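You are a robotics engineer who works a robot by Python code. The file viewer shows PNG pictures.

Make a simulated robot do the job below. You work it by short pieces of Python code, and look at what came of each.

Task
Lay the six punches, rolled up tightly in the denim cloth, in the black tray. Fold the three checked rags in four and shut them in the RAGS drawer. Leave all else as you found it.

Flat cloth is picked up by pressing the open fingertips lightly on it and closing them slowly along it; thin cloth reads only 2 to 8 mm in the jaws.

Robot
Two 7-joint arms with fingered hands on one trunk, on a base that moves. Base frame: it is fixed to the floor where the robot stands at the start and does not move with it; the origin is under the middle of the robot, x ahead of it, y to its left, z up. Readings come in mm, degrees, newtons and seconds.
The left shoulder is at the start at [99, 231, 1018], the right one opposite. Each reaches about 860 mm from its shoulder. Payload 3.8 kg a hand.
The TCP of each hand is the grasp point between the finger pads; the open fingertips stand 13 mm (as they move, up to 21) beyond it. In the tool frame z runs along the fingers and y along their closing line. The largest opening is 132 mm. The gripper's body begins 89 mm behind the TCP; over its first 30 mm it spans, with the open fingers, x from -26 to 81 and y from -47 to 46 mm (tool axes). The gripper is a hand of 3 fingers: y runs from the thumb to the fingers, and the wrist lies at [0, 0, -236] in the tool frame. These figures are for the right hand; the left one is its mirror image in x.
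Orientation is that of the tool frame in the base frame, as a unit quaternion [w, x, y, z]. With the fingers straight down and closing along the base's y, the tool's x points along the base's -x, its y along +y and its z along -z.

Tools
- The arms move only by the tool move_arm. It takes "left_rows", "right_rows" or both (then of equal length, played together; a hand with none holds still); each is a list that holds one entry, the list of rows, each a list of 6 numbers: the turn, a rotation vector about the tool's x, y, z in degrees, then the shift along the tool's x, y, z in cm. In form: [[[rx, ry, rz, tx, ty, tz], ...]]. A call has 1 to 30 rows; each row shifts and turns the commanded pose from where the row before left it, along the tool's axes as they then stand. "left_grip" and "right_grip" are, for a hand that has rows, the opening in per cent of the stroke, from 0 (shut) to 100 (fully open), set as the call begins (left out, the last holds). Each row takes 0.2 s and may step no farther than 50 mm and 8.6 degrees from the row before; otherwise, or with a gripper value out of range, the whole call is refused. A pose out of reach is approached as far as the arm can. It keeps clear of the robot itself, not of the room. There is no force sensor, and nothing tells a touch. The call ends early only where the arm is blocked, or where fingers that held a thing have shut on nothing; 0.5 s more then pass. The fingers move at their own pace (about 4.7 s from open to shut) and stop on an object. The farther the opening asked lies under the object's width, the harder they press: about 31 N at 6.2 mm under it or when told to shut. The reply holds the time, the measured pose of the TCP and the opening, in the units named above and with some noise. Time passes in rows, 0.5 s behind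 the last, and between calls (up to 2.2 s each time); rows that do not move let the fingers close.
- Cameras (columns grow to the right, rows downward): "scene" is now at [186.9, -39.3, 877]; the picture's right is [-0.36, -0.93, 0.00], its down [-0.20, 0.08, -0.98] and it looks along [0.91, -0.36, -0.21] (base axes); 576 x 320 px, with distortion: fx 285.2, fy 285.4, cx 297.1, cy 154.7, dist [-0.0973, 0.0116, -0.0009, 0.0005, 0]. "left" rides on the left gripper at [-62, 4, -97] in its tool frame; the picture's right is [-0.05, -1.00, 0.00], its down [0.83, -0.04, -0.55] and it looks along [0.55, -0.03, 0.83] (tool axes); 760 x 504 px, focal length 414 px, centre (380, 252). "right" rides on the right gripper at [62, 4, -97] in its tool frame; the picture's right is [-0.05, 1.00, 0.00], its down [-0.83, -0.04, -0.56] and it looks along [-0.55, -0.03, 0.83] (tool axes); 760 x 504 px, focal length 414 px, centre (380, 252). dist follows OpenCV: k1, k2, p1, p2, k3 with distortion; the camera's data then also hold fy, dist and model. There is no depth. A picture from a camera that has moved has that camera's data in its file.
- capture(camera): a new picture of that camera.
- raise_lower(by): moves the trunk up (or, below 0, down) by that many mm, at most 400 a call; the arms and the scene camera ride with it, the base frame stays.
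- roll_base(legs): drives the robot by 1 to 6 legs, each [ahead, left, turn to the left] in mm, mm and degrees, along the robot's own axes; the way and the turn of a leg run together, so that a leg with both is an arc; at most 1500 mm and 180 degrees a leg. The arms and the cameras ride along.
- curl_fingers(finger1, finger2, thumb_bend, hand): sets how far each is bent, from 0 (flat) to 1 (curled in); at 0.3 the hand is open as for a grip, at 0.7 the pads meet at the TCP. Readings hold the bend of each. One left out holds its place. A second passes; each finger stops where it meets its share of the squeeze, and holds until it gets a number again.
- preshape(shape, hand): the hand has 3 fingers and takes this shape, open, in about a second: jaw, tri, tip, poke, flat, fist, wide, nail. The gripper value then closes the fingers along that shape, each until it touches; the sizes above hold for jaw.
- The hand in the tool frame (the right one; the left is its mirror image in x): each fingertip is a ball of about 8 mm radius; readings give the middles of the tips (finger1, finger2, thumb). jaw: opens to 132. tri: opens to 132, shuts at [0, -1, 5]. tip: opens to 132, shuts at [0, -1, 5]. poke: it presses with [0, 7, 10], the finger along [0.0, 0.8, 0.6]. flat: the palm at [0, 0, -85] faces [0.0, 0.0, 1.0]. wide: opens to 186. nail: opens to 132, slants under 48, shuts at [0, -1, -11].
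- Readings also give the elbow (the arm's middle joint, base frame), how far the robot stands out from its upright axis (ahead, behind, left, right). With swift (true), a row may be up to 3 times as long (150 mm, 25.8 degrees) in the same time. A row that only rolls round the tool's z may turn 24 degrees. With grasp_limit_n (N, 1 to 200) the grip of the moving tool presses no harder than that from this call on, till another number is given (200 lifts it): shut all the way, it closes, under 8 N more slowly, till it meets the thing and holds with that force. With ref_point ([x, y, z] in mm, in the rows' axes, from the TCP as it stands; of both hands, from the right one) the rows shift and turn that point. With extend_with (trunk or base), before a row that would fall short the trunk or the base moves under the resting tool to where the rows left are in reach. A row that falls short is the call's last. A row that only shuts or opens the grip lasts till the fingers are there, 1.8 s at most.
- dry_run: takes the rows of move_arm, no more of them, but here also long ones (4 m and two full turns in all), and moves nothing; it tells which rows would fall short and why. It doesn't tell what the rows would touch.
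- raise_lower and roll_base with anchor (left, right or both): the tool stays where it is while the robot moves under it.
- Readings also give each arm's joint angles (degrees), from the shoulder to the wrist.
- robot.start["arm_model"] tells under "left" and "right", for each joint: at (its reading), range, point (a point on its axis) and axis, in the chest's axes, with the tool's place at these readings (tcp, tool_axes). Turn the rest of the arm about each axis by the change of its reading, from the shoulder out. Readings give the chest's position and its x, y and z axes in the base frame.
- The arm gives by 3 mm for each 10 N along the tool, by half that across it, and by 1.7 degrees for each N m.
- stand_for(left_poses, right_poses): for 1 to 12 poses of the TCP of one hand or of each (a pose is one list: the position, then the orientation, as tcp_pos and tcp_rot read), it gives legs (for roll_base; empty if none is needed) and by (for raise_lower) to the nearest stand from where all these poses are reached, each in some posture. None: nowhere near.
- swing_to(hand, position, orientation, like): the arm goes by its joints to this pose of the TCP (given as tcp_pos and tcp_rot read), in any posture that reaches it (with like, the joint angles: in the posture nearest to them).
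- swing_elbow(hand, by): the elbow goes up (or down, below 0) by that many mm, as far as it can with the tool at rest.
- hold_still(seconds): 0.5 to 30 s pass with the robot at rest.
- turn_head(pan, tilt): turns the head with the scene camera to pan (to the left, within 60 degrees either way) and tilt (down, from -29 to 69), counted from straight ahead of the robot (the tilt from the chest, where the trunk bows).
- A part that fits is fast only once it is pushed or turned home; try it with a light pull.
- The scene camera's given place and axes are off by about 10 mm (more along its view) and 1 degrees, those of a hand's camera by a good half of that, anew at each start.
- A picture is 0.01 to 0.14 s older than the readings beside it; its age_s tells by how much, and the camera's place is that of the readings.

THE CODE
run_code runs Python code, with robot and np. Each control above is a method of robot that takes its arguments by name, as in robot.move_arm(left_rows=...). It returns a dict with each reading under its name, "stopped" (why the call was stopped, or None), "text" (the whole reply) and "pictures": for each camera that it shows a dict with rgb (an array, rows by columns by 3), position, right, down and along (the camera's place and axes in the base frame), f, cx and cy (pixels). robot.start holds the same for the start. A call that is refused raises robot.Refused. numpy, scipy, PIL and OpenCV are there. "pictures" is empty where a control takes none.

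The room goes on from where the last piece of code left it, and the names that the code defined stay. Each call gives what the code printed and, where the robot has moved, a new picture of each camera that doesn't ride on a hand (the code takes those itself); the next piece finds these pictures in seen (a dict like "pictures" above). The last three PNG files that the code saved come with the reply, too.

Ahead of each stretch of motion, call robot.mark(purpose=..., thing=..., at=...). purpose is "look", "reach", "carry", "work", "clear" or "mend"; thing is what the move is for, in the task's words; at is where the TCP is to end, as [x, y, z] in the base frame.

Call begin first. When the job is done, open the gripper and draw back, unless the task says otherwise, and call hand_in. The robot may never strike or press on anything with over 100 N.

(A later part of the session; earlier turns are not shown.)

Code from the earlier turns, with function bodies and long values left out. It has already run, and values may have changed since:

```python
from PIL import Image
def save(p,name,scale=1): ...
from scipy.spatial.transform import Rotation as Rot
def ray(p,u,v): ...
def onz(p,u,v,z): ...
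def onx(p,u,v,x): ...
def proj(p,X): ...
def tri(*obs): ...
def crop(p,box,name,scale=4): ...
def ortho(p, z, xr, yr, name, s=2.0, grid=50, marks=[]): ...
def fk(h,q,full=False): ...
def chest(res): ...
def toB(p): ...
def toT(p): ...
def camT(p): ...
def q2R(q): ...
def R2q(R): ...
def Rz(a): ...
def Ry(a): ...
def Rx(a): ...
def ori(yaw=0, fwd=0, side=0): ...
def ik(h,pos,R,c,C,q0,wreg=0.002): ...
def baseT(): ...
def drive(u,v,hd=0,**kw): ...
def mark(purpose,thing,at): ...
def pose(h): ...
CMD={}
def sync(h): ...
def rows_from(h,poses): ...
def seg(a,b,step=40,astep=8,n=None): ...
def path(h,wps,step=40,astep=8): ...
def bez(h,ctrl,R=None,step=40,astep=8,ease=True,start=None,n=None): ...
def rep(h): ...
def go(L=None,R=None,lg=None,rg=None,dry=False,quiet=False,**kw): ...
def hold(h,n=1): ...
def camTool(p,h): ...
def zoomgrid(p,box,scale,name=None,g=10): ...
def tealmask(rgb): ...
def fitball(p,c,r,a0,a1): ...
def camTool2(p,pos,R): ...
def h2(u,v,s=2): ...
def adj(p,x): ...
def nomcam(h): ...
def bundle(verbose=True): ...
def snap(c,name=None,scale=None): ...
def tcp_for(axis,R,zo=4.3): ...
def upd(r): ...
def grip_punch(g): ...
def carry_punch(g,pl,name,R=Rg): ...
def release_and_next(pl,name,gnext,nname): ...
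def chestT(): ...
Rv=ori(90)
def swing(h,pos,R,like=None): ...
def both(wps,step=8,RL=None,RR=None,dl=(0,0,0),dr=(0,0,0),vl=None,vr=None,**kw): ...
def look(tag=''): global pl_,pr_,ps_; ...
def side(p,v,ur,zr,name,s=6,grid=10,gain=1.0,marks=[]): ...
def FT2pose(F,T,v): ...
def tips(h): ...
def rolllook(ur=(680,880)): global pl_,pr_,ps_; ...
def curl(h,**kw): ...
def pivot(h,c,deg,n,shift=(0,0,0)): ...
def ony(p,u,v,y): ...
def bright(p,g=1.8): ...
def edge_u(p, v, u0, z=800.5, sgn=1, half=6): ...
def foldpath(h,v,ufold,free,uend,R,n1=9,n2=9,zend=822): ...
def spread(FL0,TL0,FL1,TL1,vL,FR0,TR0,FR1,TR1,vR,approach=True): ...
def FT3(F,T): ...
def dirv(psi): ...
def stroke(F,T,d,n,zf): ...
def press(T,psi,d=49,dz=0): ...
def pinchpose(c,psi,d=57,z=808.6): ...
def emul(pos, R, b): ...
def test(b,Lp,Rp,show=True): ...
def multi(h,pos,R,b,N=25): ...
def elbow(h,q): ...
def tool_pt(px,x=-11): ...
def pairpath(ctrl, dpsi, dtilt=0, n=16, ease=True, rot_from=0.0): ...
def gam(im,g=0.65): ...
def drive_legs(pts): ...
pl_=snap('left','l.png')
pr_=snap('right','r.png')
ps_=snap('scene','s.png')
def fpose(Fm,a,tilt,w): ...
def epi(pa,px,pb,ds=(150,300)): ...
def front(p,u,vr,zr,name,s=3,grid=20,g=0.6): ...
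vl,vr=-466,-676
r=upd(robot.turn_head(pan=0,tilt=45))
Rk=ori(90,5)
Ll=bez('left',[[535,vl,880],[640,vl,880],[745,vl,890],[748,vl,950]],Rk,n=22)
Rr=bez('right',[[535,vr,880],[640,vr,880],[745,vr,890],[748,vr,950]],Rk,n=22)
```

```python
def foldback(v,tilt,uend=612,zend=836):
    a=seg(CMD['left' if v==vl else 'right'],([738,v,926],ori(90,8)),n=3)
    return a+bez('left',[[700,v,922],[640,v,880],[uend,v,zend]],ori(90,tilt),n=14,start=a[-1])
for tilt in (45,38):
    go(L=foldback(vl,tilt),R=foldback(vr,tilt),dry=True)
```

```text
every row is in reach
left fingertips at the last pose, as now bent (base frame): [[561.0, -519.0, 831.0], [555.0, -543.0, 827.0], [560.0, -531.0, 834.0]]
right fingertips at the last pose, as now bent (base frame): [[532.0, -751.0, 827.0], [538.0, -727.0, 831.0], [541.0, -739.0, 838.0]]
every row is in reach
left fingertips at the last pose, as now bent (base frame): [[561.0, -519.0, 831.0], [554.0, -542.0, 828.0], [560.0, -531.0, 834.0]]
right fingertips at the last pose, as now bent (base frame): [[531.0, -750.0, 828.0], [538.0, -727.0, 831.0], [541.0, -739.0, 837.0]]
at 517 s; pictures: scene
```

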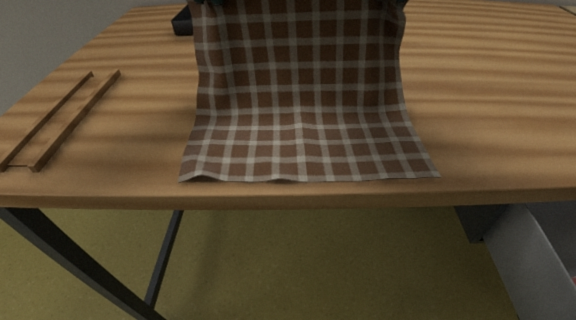

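```python
def foldback(h,v,tilt,uend=614,zend=836,dv=-9):
    a=seg(CMD[h],([738,v,926],ori(90,8)),n=3)
    return a+bez(h,[[700,v,922],[640,v+dv,880],[uend,v+dv,zend]],ori(90,tilt),n=14,start=a[-1])
mark('work','brown rag',[606,vl-9,830])
go(L=foldback('left',vl,45),R=foldback('right',vr,45))
look()
```

```text
left at [ 613.8 -475.3  835.8] err [-0.2 -0.3 -0.2] rot err [-0.2  0.  -0.1] w 0.0 q [88, 41, -113, 126, -160, 81, 127]
right at [ 613.5 -684.5  835.5] err [-0.5  0.5 -0.5] rot err [ 0.2 -0.2  0.1] w 0.0 q [76, 44, -100, 126, -164, 85, 115]
at 521 s; pictures: scene, l.png, r.png, s.png
```

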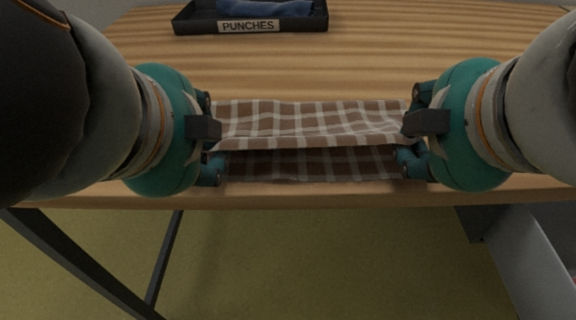

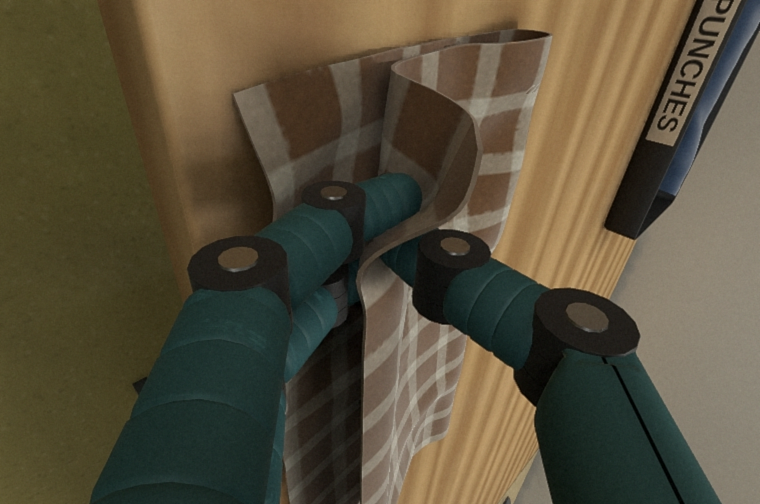

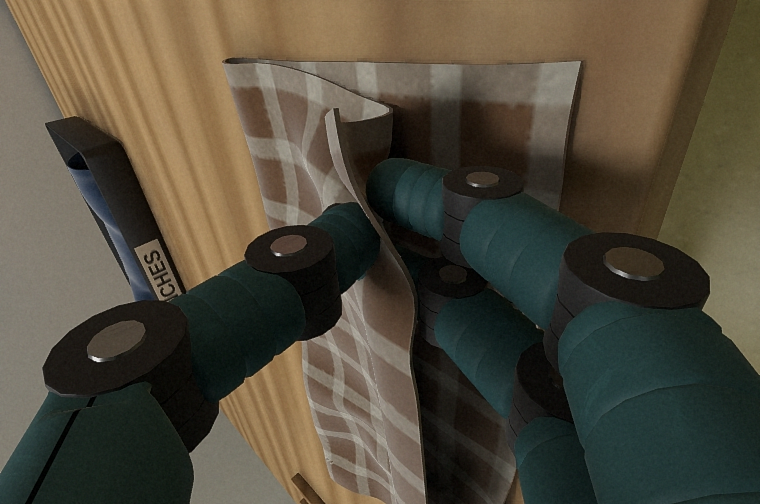

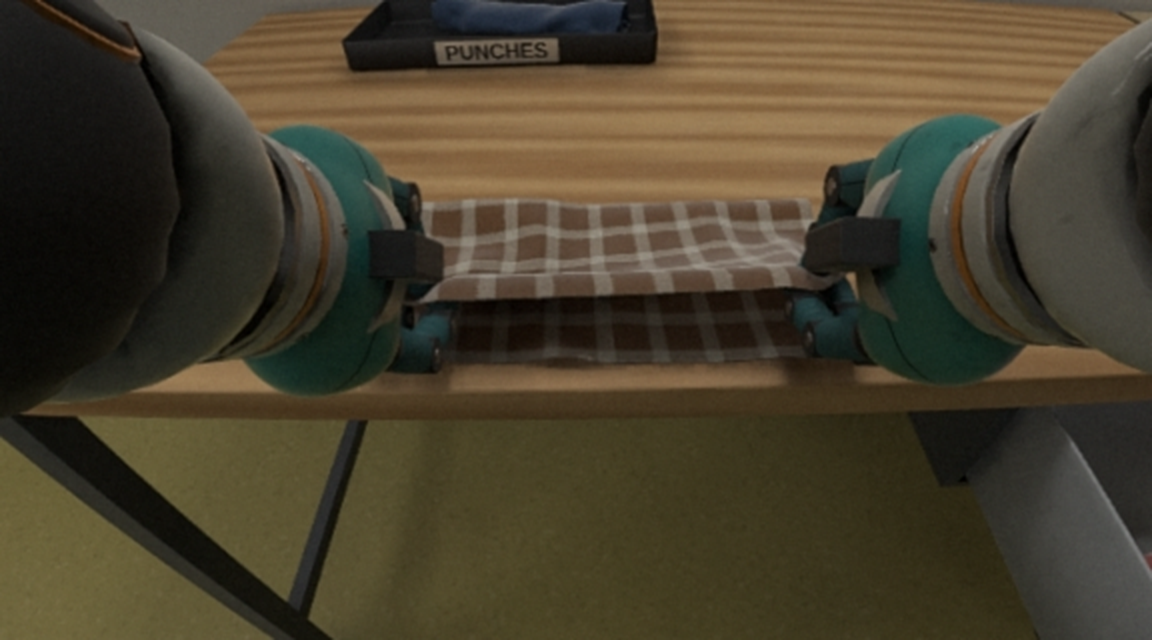

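```python
look()
print(baseT())
for h in ('left','right'):
    print(h, pose(h))
    print(tips(h))
import inspect
```

```text
(np.float64(181.31164632526392), np.float64(-575.1774134185229), np.float64(-0.2999999999999998))
left (array([ 613.8, -475.3,  835.8]), array([[-0. , -0.7,  0.7],
       [-1. , -0. , -0. ],
       [ 0. , -0.7, -0.7]]))
[[ 616.6 -463.   829.5]
 [ 613.8 -487.9  825.9]
 [ 615.5 -475.4  833.5]]
right (array([ 613.5, -684.5,  835.5]), array([[ 0. , -0.7,  0.7],
       [-1. ,  0. ,  0. ],
       [-0. , -0.7, -0.7]]))
[[ 613.6 -697.   827. ]
 [ 617.  -672.2  830.4]
 [ 620.7 -684.2  836.4]]
at 521 s; pictures: l.png, r.png, s.png
```

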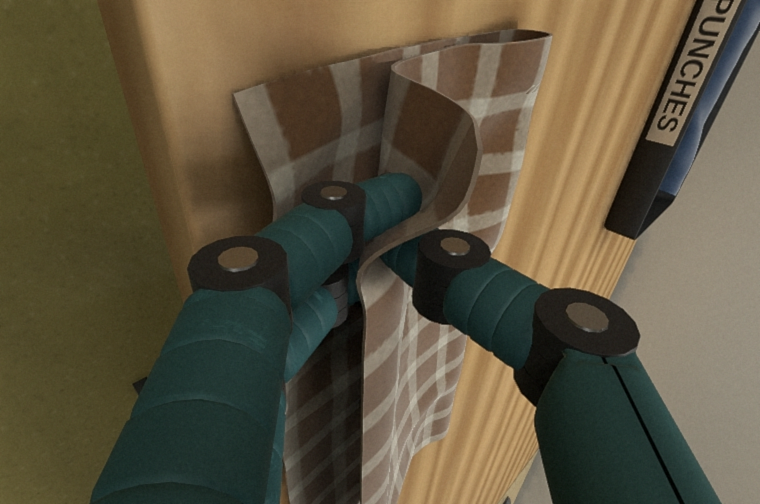

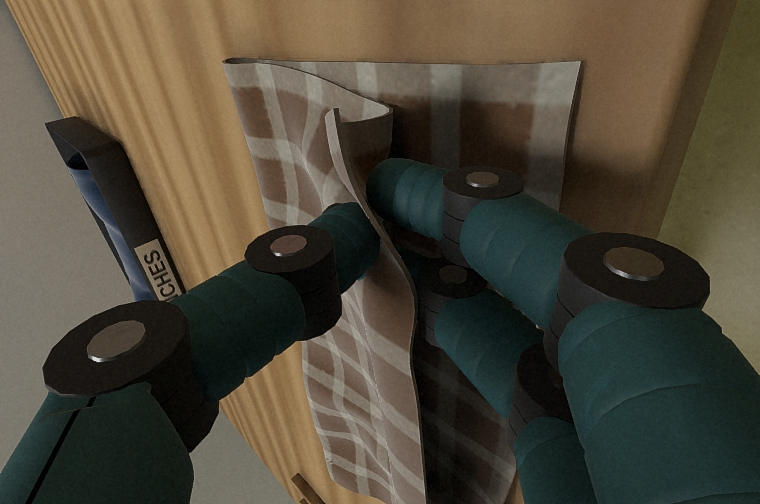

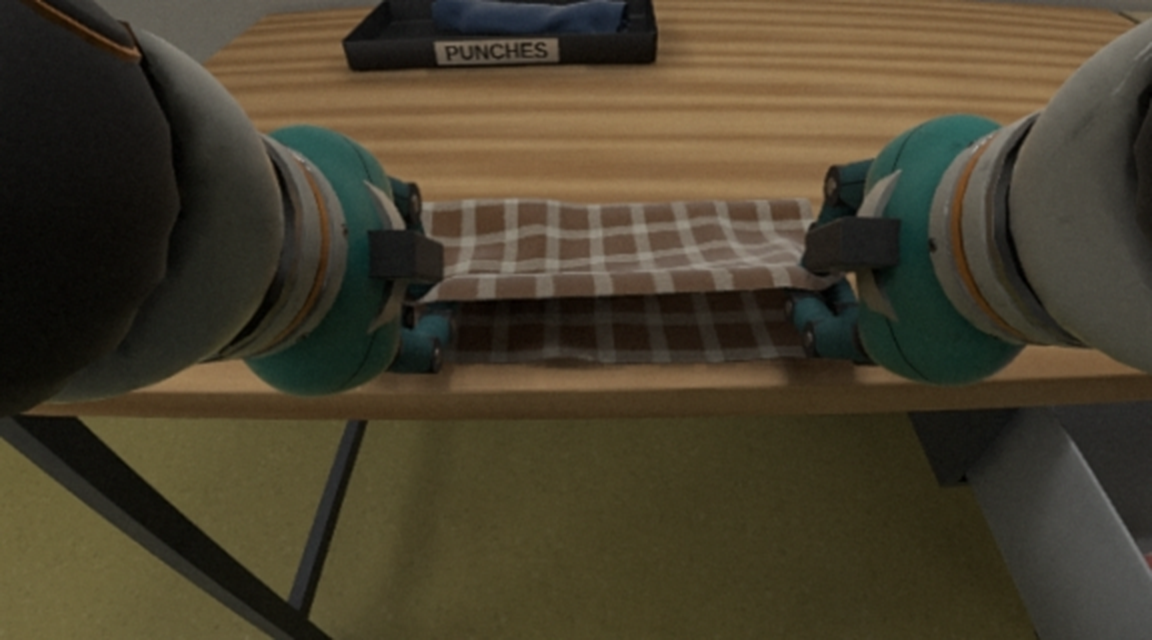

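```python
mark('work','brown checked rag',(606,-475,830))
L=bez('left',[(606,-474,830)],n=3); R=bez('right',[(606,-686,830)],n=3)
go(L=L,R=R,quiet=True)
go(L=hold('left',4),R=hold('right',4),lg=22,rg=22)
look()
print(tips('left'),tips('right'))
```

```text
left at [ 606.  -473.7  830.1] err [0.  0.3 0.1] rot err [ 0.  -0.1 -0.1] w 22.1 q [87, 40, -113, 126, -161, 83, 128]
right at [ 605.4 -686.3  829.5] err [-0.6 -0.3 -0.5] rot err [ 0.1 -0.3  0.1] w 22.4 q [80, 43, -106, 127, -164, 84, 120]
[[ 596.5 -461.3  812.6]
 [ 595.9 -485.2  812.3]
 [ 622.3 -473.7  841.4]] [[ 595.7 -698.4  812.5]
 [ 595.6 -674.9  812.9]
 [ 622.5 -687.1  840.7]]
at 524 s; pictures: scene, l.png, r.png, s.png
```

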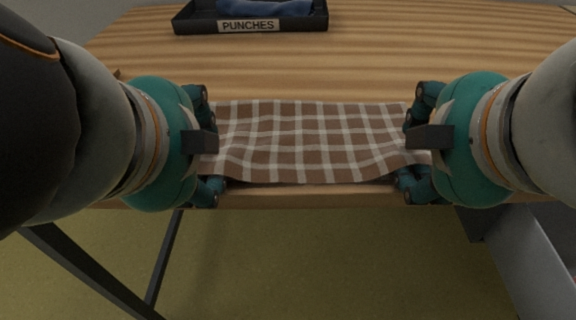

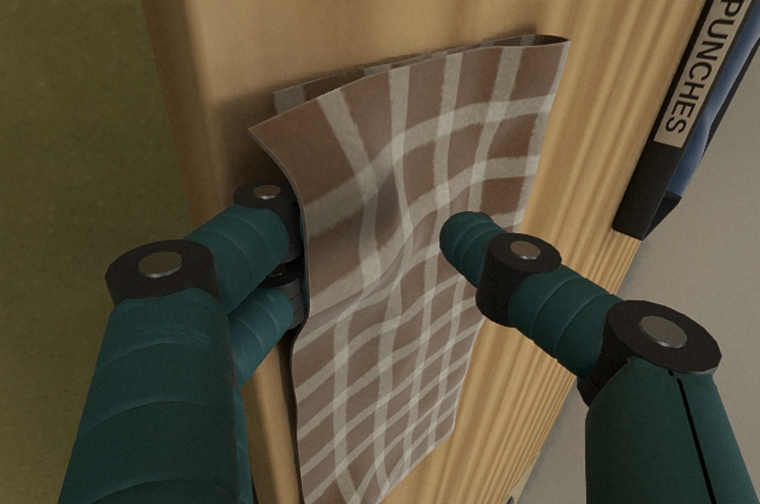

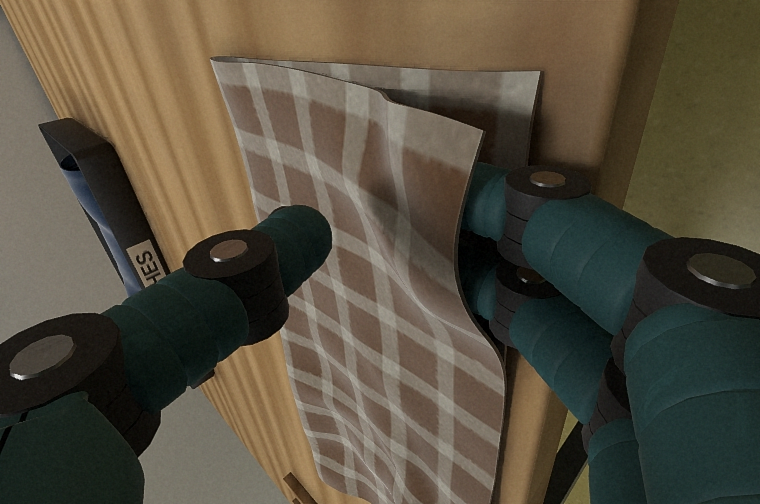

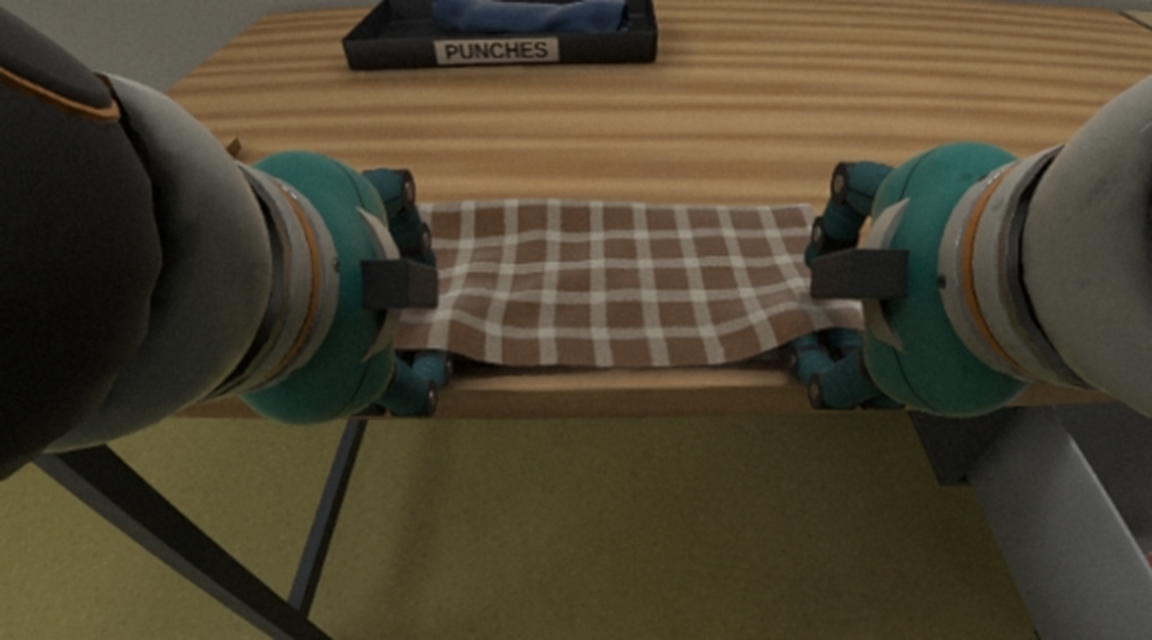

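```python
mark('clear','brown checked rag',(575,-474,910))
L=bez('left',[(580,-474,834),(550,-474,838),(575,-474,915)],ori(90,20),n=11)
R=bez('right',[(580,-686,834),(550,-686,838),(575,-686,915)],ori(90,20),n=11)
go(L=L,R=R,dry=True)
print(np.round([p for p,_ in L]))
```

```text
every row is in reach
left fingertips at the last pose, as now bent (base frame): [[505.0, -521.0, 904.0], [501.0, -545.0, 904.0], [539.0, -537.0, 918.0]]
right fingertips at the last pose, as now bent (base frame): [[478.0, -755.0, 904.0], [481.0, -731.0, 904.0], [516.0, -747.0, 918.0]]
[[ 600. -474.  831.]
 [ 592. -474.  833.]
 [ 582. -474.  836.]
 [ 573. -474.  843.]
 [ 567. -474.  854.]
 [ 566. -474.  867.]
 [ 566. -474.  880.]
 [ 568. -474.  891.]
 [ 571. -474.  901.]
 [ 573. -474.  909.]
 [ 575. -474.  915.]]
at 524 s; pictures: scene
```

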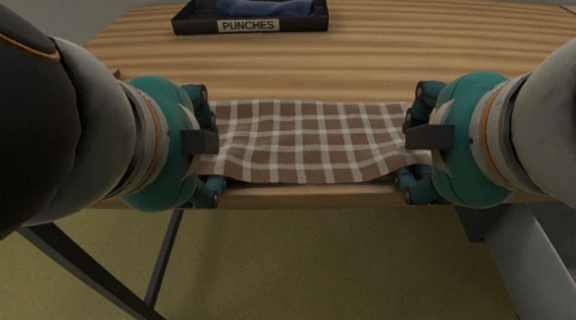

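```python
L=bez('left',[(570,-474,833),(540,-474,834),(575,-474,915)],ori(90,20),n=11)
R=bez('right',[(570,-686,833),(540,-686,834),(575,-686,915)],ori(90,20),n=11)
go(L=L,R=R)
look()
ortho(ps_,803,(540,780),(-780,-380),'o.png',s=2.5,grid=50)
```

```text
left at [ 574.5 -473.9  915.3] err [-0.5  0.1  0.3] rot err [-0.2 -0.4 -0.2] w 22.1 q [103, 52, -102, 129, -115, 67, 106]
right at [ 574.4 -685.4  914.5] err [-0.6  0.6 -0.5] rot err [ 0.1 -0.2  0.1] w 22.1 q [94, 53, -92, 129, -116, 75, 101]
at 527 s; pictures: scene, r.png, s.png, o.png
```

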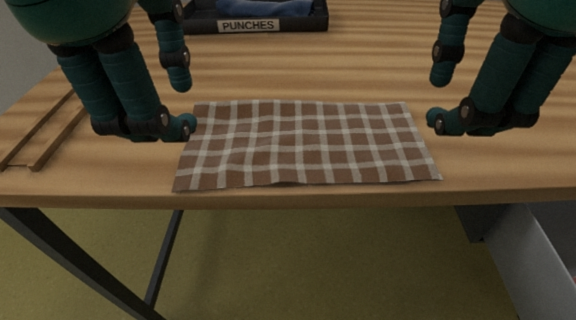

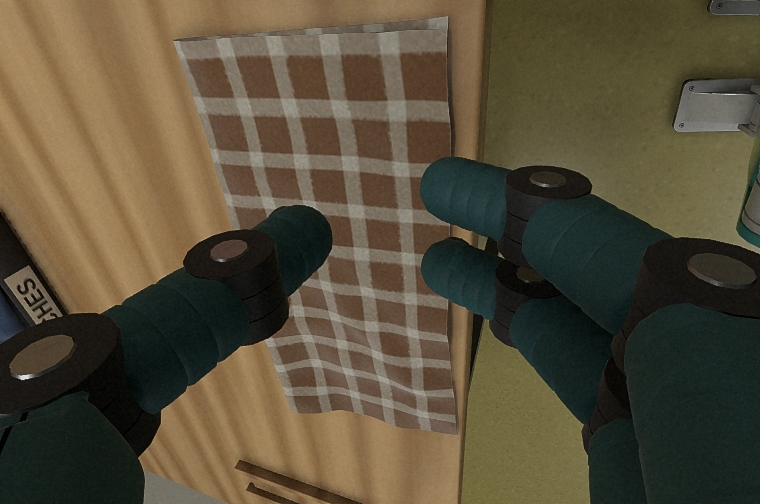

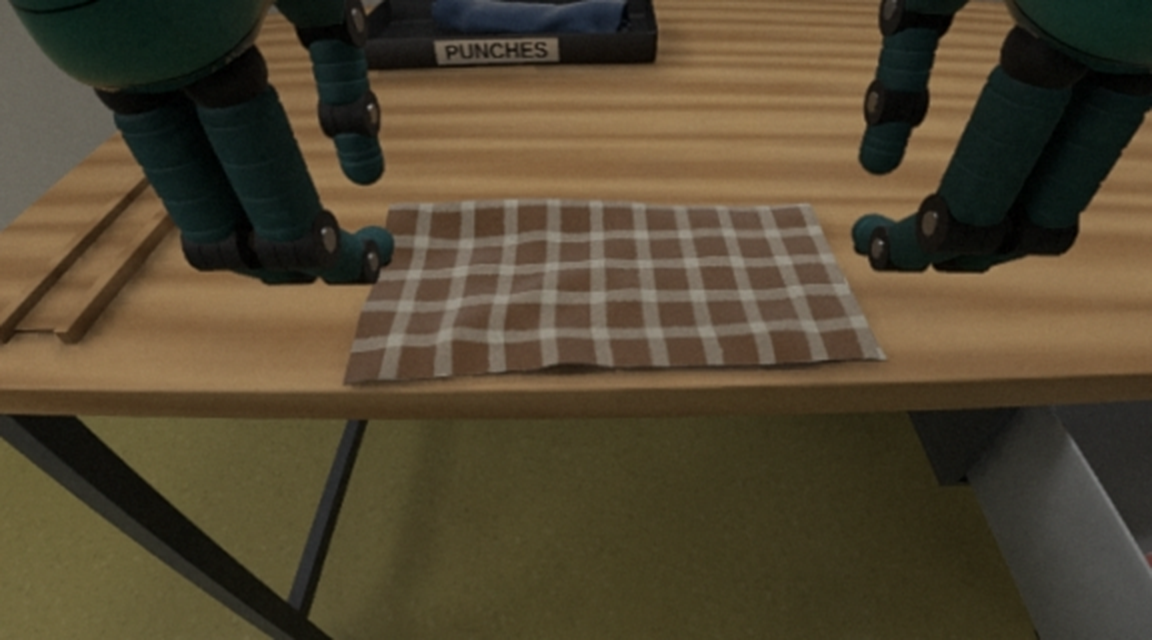

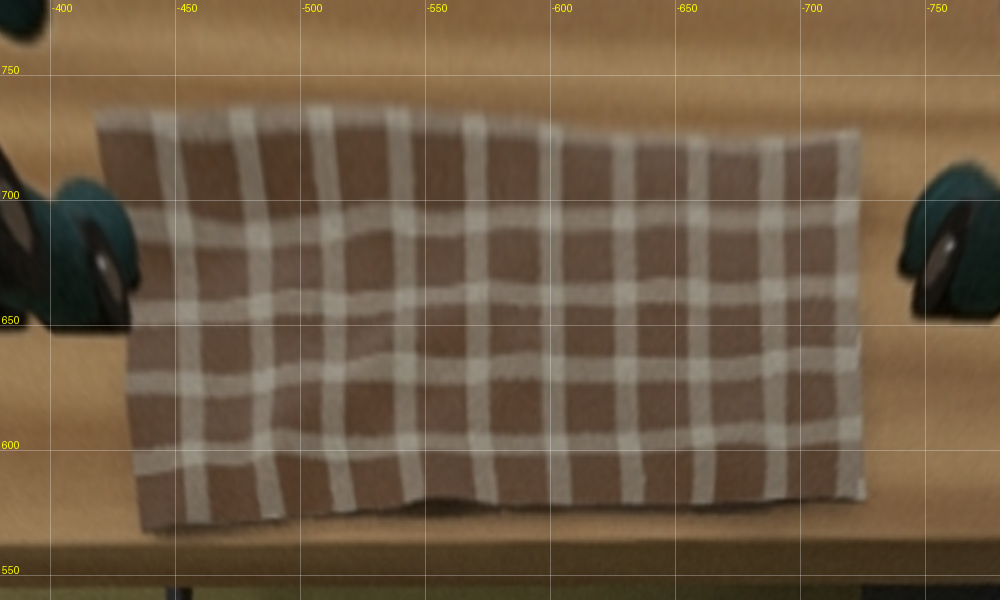

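```python
a=ortho(pl_,804,(540,780),(-780,-380),None,s=2.0,grid=50); b=ortho(pr_,804,(540,780),(-780,-380),None,s=2.0,grid=50)
im=Image.new('RGB',(a.width,a.height*2)); im.paste(a,(0,0)); im.paste(b,(0,a.height)); im.save('o.png')
c0,C0=chestT()
for psi in (-90,):
  Lp=pinchpose((702,-572),psi,z=809.6); Rp=pinchpose((606,-572),psi,z=809.6)
  print(Lp,Rp)
  for b in [(181,-575,0),(181,-540,-8),(181,-500,-15),(200,-460,-22),(180,-440,-22),(150,-440,-22)]:
    test(b,Lp,Rp)
```

```text
(array([ 702. , -571.7,  814.6]), array([[-1.,  0., -0.],
       [-0.,  1.,  0.],
       [ 0.,  0., -1.]])) (array([ 606. , -571.7,  814.6]), array([[-1.,  0., -0.],
       [-0.,  1.,  0.],
       [ 0.,  0., -1.]]))
(181, -575, 0) [('left', [86, 19, -84, 59, -94, 76, -32], np.float64(0.0)), ('right', [79, 27, -80, 88, -104, 78, 168], np.float64(0.0))]
(181, -540, -8) [('left', [84, 25, -84, 65, -94, 75, -24], np.float64(0.0)), ('right', [81, 23, -80, 84, -103, 78, 160], np.float64(0.0))]
(181, -500, -15) [('left', [84, 29, -84, 68, -94, 75, -19], np.float64(0.0)), ('right', [82, 20, -81, 81, -102, 78, 152], np.float64(0.0))]
(200, -460, -22) [('left', [83, 34, -85, 75, -94, 74, -9], np.float64(0.0)), ('right', [82, 20, -81, 82, -102, 78, 147], np.float64(0.0))]
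(180, -440, -22) [('left', [83, 29, -84, 64, -94, 75, -15], np.float64(0.0)), ('right', [83, 20, -81, 77, -100, 77, 142], np.float64(0.0))]
(150, -440, -22) [('left', [83, 26, -82, 54, -93, 76, -22], np.float64(0.0)), ('right', [84, 16, -81, 67, -98, 76, 136], np.float64(0.0))]
at 527 s; pictures: o.png
```

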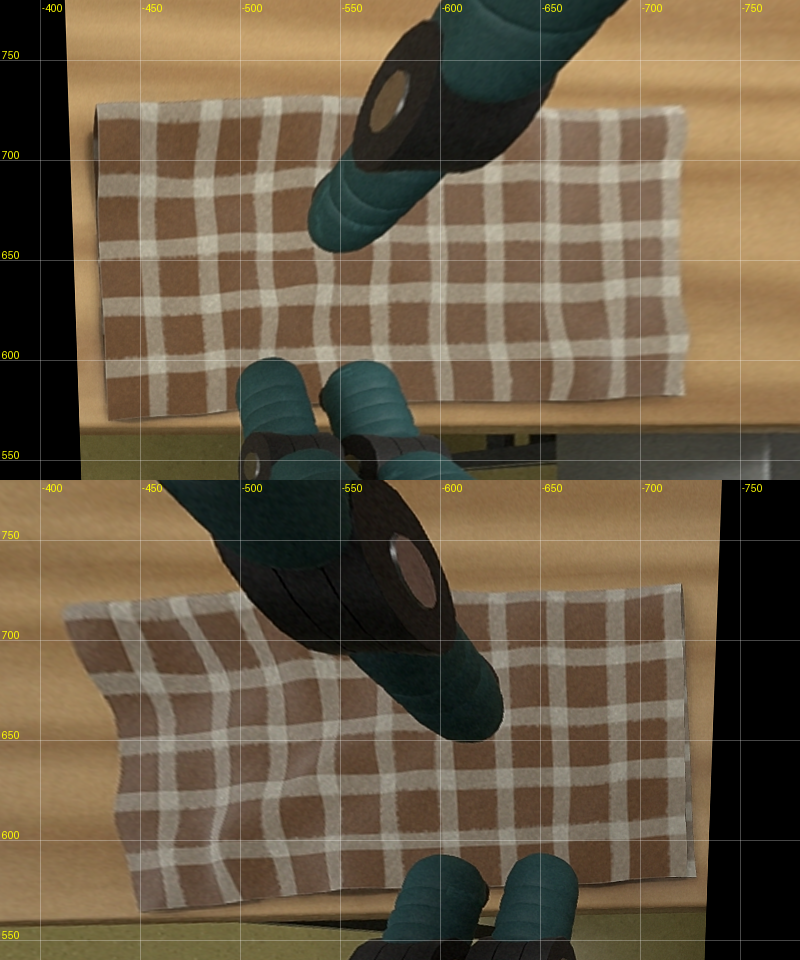

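```python
print([ (j['range']) for j in robot.start['arm_model']['right']['joints']] if 'joints' in robot.start['arm_model']['right'] else robot.start['arm_model']['right'])
Lp=pinchpose((702,-568.5),-89,z=809.6); Rp=pinchpose((606,-570),-89,z=809.6)
def toPair(Lp,Rp,up=45,n=16,lift=0):
    (pl,Rl),(pr,Rr_)=CMD['left'],CMD['right']
    M0=(pl+pr)/2; M1=(Lp[0]+Rp[0])/2+np.array([0,0,up])
    d0=pl-pr; d1=Lp[0]-Rp[0]
    a0=np.arctan2(d0[1],d0[0]); a1=np.arctan2(d1[1],d1[0]); r0=np.linalg.norm(d0[:2]); r1=np.linalg.norm(d1[:2])
    rl=Rot.from_matrix(Rl.T@Lp[1]).as_rotvec(); rr=Rot.from_matrix(Rr_.T@Rp[1]).as_rotvec()
    L=[];R=[]
    for k in range(1,n+1):
        s=k/n; s=0.5*s+0.5*(0.5-0.5*np.cos(np.pi*s))
        m=M0+(M1-M0)*s; m[2]=M0[2]+(M1[2]-M0[2])*s**2+lift*np.sin(np.pi*s)
        a=a0+(a1-a0)*s; r=r0+(r1-r0)*s**2; d=np.array([np.cos(a),np.sin(a),0])*r/2
        L.append((m+d,Rl@Rot.from_rotvec(rl*s).as_matrix())); R.append((m-d,Rr_@Rot.from_rotvec(rr*s).as_matrix()))
    return L,R
L,R=toPair(Lp,Rp)
go(L=L+seg(L[-1],Lp,n=3),R=R+seg(R[-1],Rp,n=3),dry=True)
```

```text
{'at': [-45.9, 106.45, 101.35, 101.55, -70.51, 107.79, 116.05], 'range': [[-66.0, 170.0], [-23.0, 147.0], [-147.0, 147.0], [2.0, 144.0], [-164.0, 164.0], [-115.0, 115.0], [-172.0, 172.0]], 'point': [[20.0, -173.9, 0.0], [5.4, -241.1, 5.9], [4.5, -333.7, 33.7], [19.1, -543.1, 121.8], [75.3, -529.6, 203.1], [188.1, -445.0, 348.2], [217.6, -444.8, 301.8]], 'axis': [[0.0, -0.9553, 0.2955], [-0.696, 0.2122, 0.686], [-0.0093, -0.9579, 0.2869], [-0.8237, 0.17, 0.5409], [0.5573, 0.4183, 0.7172], [-0.3733, 0.8978, -0.2337], [0.5359, 0.0031, -0.8443]], 'slides': [False, False, False, False, False, False, False], 'tcp': [314.8, -444.2, 148.7], 'tool_axes': [[-0.8443, -0.0014, -0.5359], [-0.0028, 1.0, 0.0019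], [0.5359, 0.0031, -0.8443]]}
every row is in reach
left fingertips at the last pose, as now bent (base frame): [[649.0, -624.0, 811.0], [625.0, -621.0, 811.0], [633.0, -662.0, 811.0]]
right fingertips at the last pose, as now bent (base frame): [[529.0, -612.0, 810.0], [553.0, -614.0, 810.0], [538.0, -652.0, 810.0]]
at 527 s; pictures: scene
```

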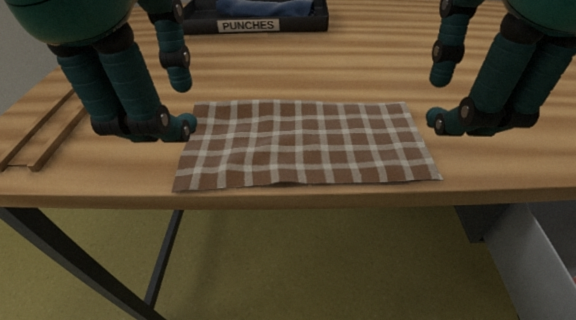

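```python
up=lambda P,dz:(P[0]+np.array([0,0,dz]),P[1])
go(L=L[1::2]+[Lp,up(Lp,65),up(Lp,110)],R=R[1::2]+[Rp,up(Rp,65),up(Rp,110)],dry=True)
mark('reach','brown checked rag',Lp[0])
L,R=toPair(Lp,Rp,up=30,n=16)
r=go(L=L,R=R,lg=40,rg=40,grasp_limit_n=20); print(r['stopped'])
look()
a=ortho(pl_,804,(540,780),(-780,-380),None,s=2.0,grid=50,marks=[Lp[0],Rp[0]]); b=ortho(pr_,804,(540,780),(-780,-380),None,s=2.0,grid=50,marks=[Lp[0],Rp[0]])
im=Image.new('RGB',(a.width,a.height*2)); im.paste(a,(0,0)); im.paste(b,(0,a.height)); im.save('o.png')
```

```text
every row is in reach
left fingertips at the last pose, as now bent (base frame): [[649.0, -624.0, 921.0], [625.0, -621.0, 921.0], [633.0, -662.0, 921.0]]
right fingertips at the last pose, as now bent (base frame): [[529.0, -612.0, 920.0], [553.0, -615.0, 920.0], [538.0, -652.0, 920.0]]
left at [ 702.  -568.4  844.8] err [ 0.  -0.2  0.2] rot err [-0.3 -0.1  0.3] w 39.3 q [95, 22, -97, 64, -80, 69, -30]
right at [ 605.3 -569.   844.2] err [-0.7  0.7 -0.4] rot err [-0.1 -0.1  0.1] w 39.5 q [84, 28, -81, 90, -99, 78, 168]
None
at 530 s; pictures: scene, r.png, s.png, o.png
```

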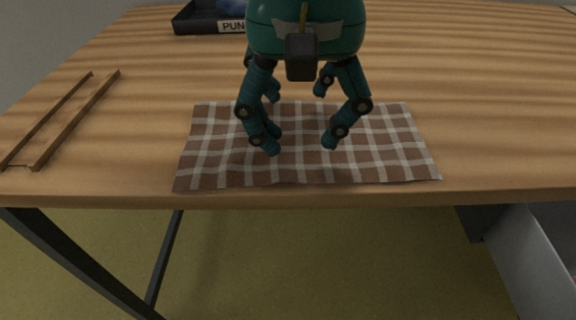

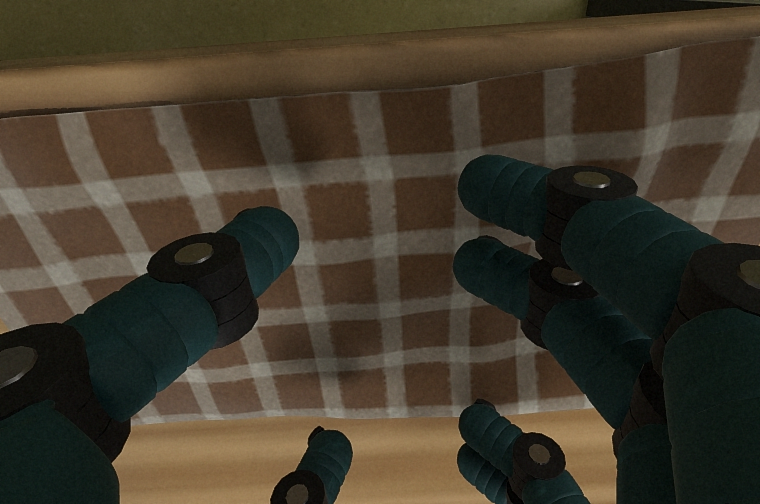

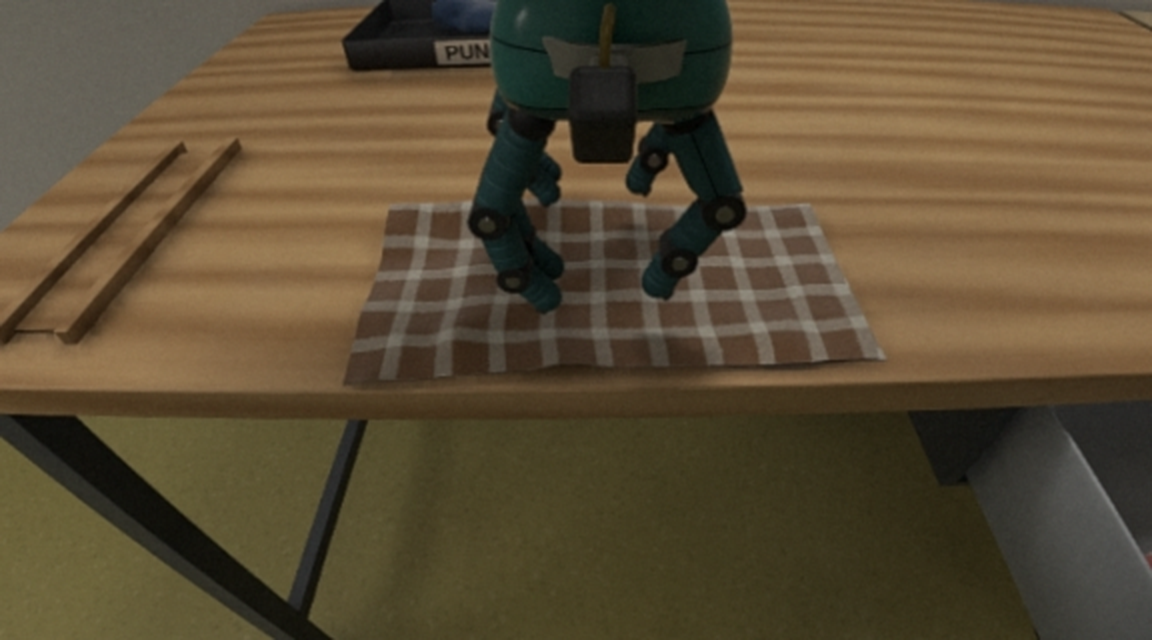

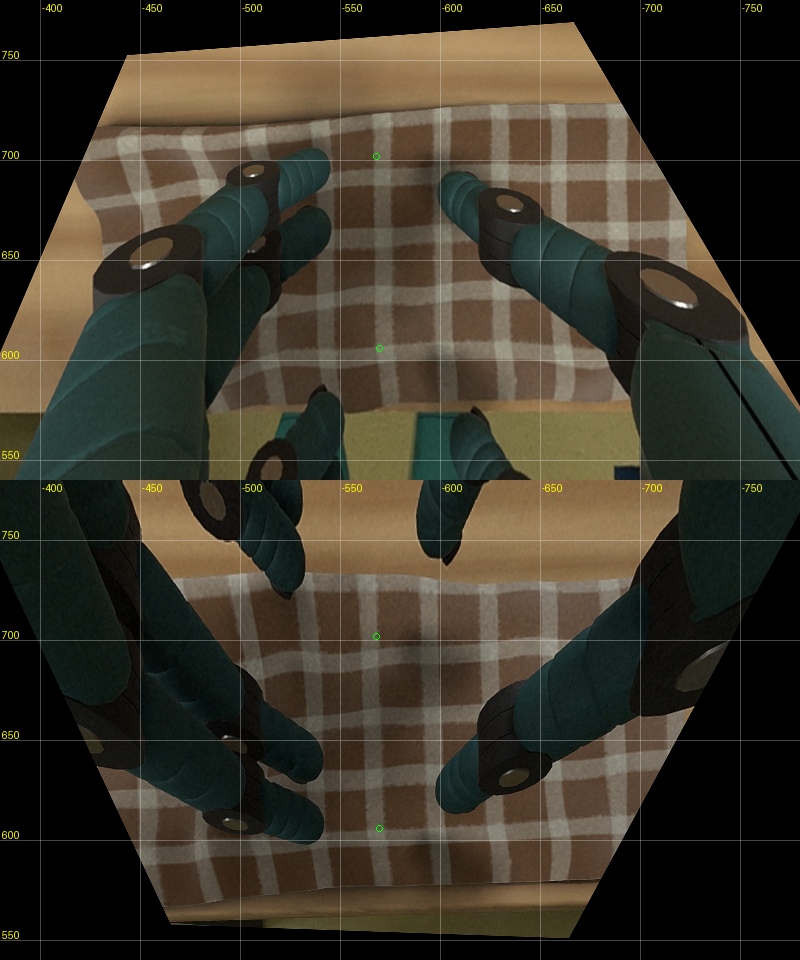

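```python
go(L=bez('left',[Lp[0]],n=4)+[Lp],R=bez('right',[Rp[0]],n=4)+[Rp])
print(tips('left'),tips('right'))
```

```text
left at [ 702.3 -568.2  816.6] err [0.3 0.  2. ] rot err [-0.4 -0.3  0.3] w 39.5 q [93, 20, -98, 61, -81, 67, -31]
right at [ 605.5 -569.4  816.8] err [-0.5  0.3  2.2] rot err [-0.2 -0.3  0.3] w 39.8 q [82, 26, -83, 88, -102, 76, 167]
[[ 713.5 -540.6  811.7]
 [ 690.5 -540.2  813. ]
 [ 702.8 -596.8  811.8]] [[ 593.  -542.   812.3]
 [ 617.  -541.3  812.8]
 [ 606.2 -598.1  811.9]]
at 532 s; pictures: scene
```

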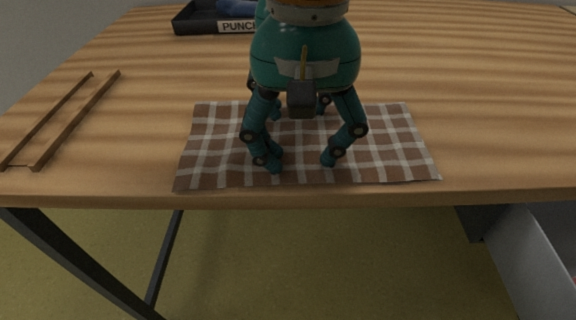

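```python
mark('work','brown checked rag',Lp[0])
go(L=[up(Lp,-0.5)]*9,R=[up(Rp,-0.4)]*9,lg=0,rg=0,grasp_limit_n=20)
print(tips('left'),tips('right'))
look()
```

```text
left at [ 701.8 -568.4  815.8] err [-0.2 -0.2  1.7] rot err [-0.4 -0.2  0.3] w 5.2 q [93, 20, -98, 61, -81, 67, -31]
right at [ 606.7 -568.6  817.2] err [0.7 1.2 3. ] rot err [ 0.1 -0.4  0.3] w 1.8 q [82, 26, -82, 88, -102, 76, 167]
[[ 713.8 -563.2  810.3]
 [ 689.4 -560.6  812. ]
 [ 702.2 -579.4  812.2]] [[ 594.4 -565.4  812.4]
 [ 618.5 -562.9  811.2]
 [ 607.1 -580.4  814.3]]
at 536 s; pictures: scene, l.png, r.png, s.png
```

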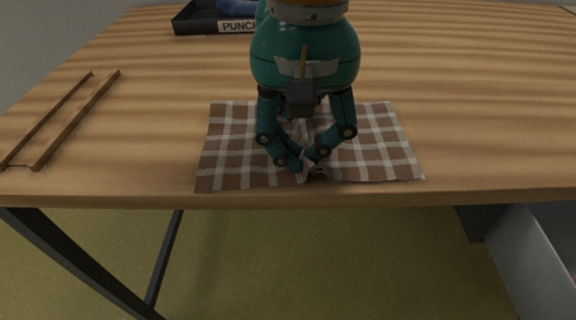

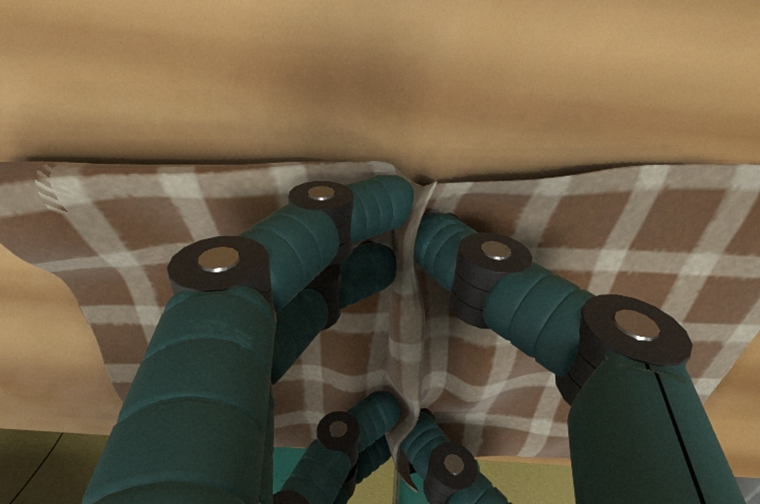

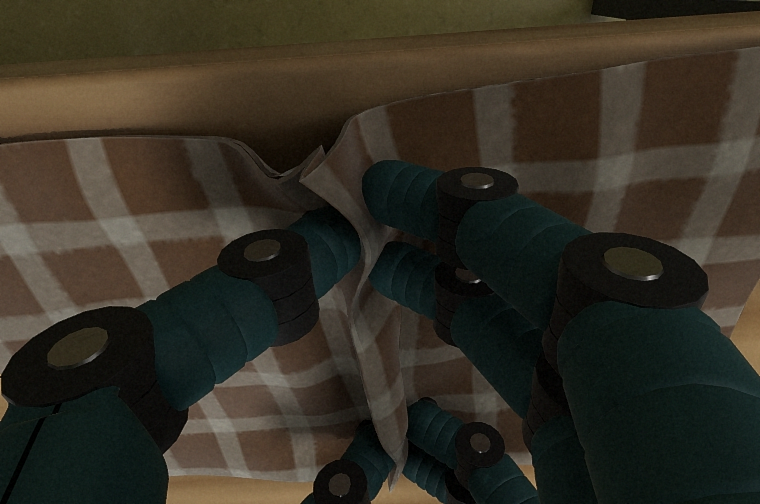

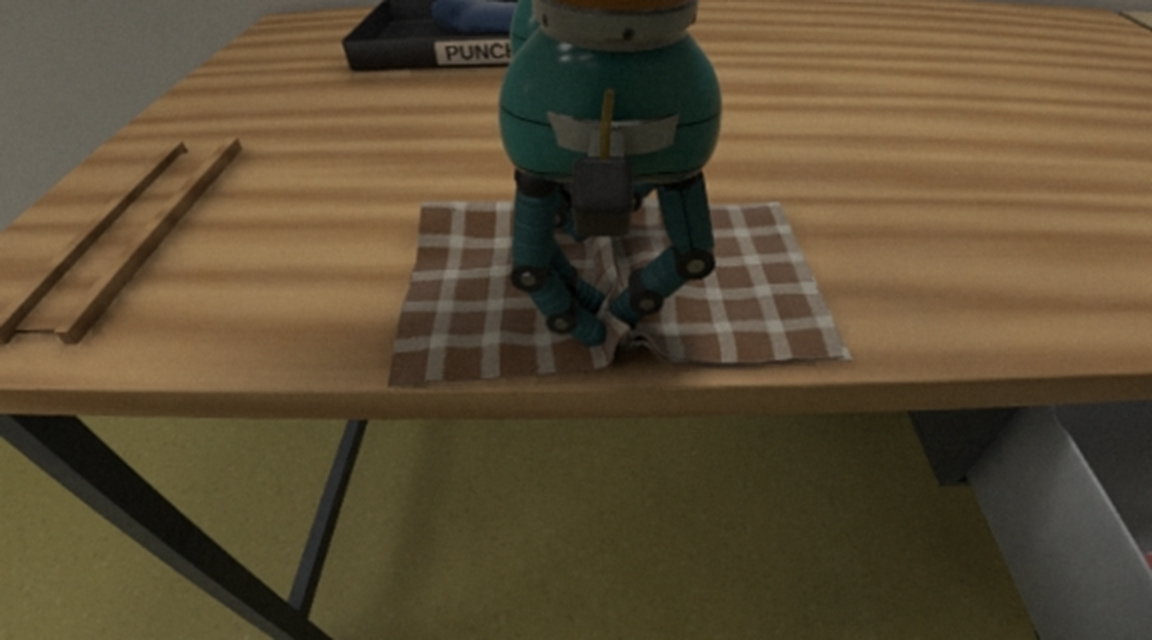

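```python
mark('carry','brown checked rag',up(Lp,75)[0])
L,R=pairpath([(Lp[0]+Rp[0])/2+np.array([0,0,75])],0,0,n=7)
r=go(L=L,R=R); print(r['stopped'])
look()
```

```text
left at [ 701.  -567.8  889.5] err [-1.   0.4 -0.1] rot err [-0.4 -0.1  0.1] w 5.2 q [99, 25, -95, 68, -78, 73, -29]
right at [ 605.3 -569.6  889.8] err [-0.7  0.1  0.1] rot err [-0.1 -0.2  0.1] w 1.6 q [87, 30, -78, 93, -96, 82, 169]
None
at 537 s; pictures: scene, l.png, r.png, s.png
```

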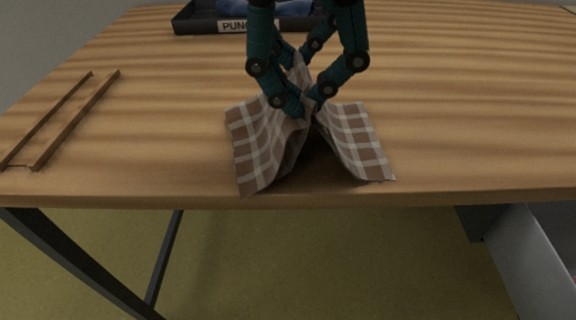

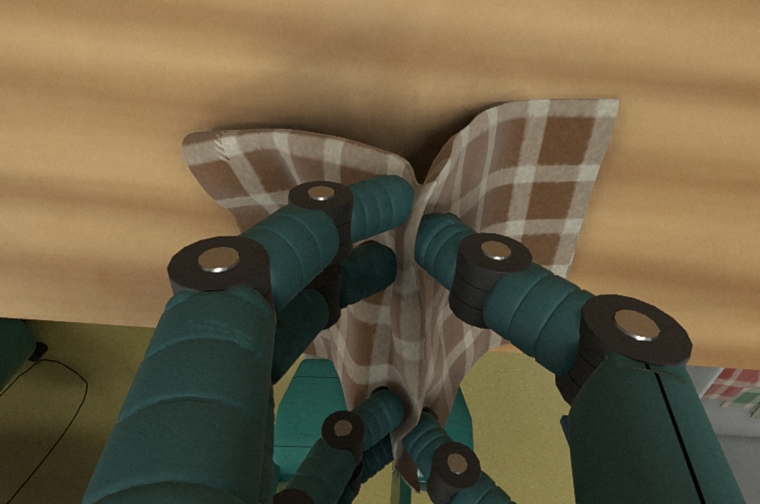

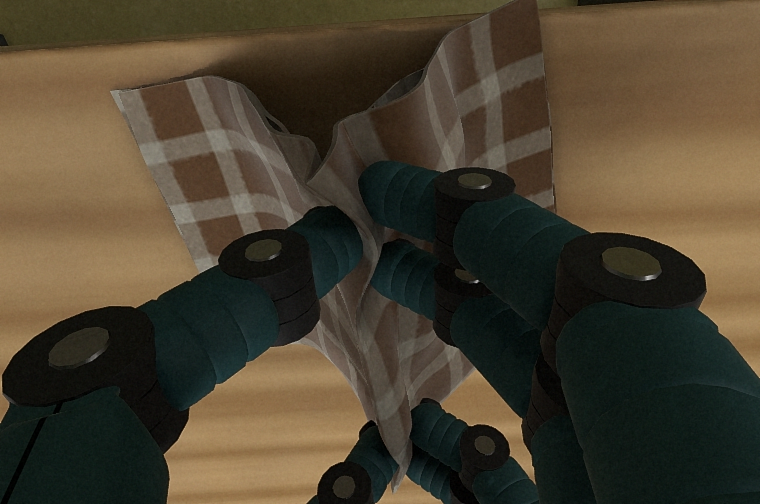

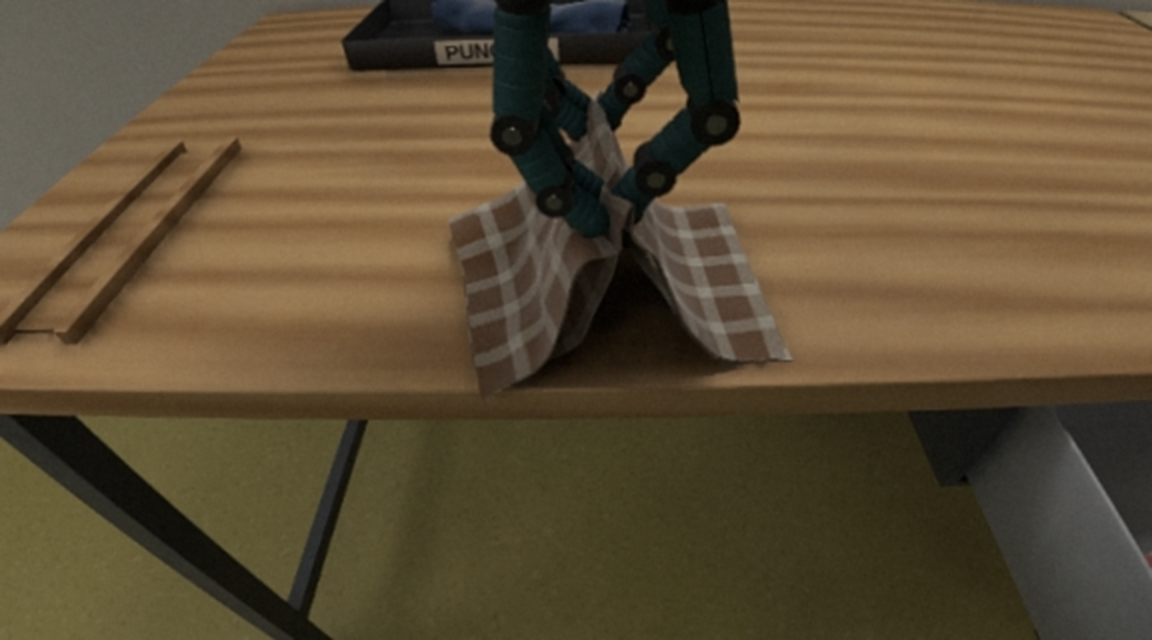

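```python
M0=(CMD['left'][0]+CMD['right'][0])/2
ub,vb,hb=baseT()
mark('carry','brown checked rag',(516,-527,985))
L,R=pairpath([[M0[0],M0[1],990],[M0[0]-35,M0[1],995],[ub+335,vb,985]],89+hb,0,n=18,rot_from=0.2)
go(L=L,R=R,dry=True)
print(np.round(L[-1][0]),np.round(R[-1][0]),np.round(L[-1][1],2))
```

```text
every row is in reach
left fingertips at the last pose, as now bent (base frame): [[452.0, -568.0, 981.0], [446.0, -592.0, 982.0], [466.0, -582.0, 982.0]]
right fingertips at the last pose, as now bent (base frame): [[438.0, -687.0, 980.0], [441.0, -663.0, 980.0], [456.0, -677.0, 982.0]]
[ 517. -527.  985.] [ 516. -623.  985.] [[-0. -1. -0.]
 [-1.  0.  0.]
 [ 0.  0. -1.]]
at 537 s; pictures: scene
```

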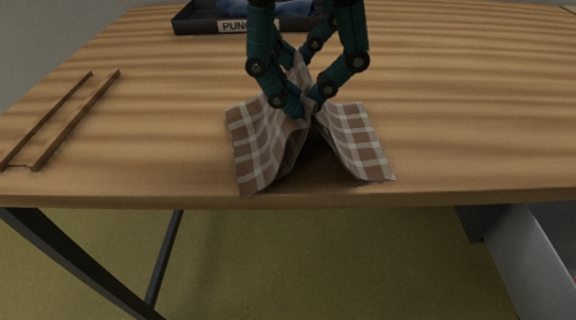

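```python
r=go(L=L,R=R); print(r['stopped'])
look()
```

```text
left at [ 516.8 -528.2  985.4] err [ 0.1 -1.   0.4] rot err [-0.2 -0.6 -0.3] w 4.9 q [119, 47, -102, 120, -72, 63, 88]
right at [ 513.5 -621.3  984.8] err [-2.5  1.9 -0.3] rot err [ 0.3 -0.1  0.3] w 0.5 q [91, 43, -70, 118, -85, 91, 94]
None
at 542 s; pictures: scene, l.png, r.png, s.png
```

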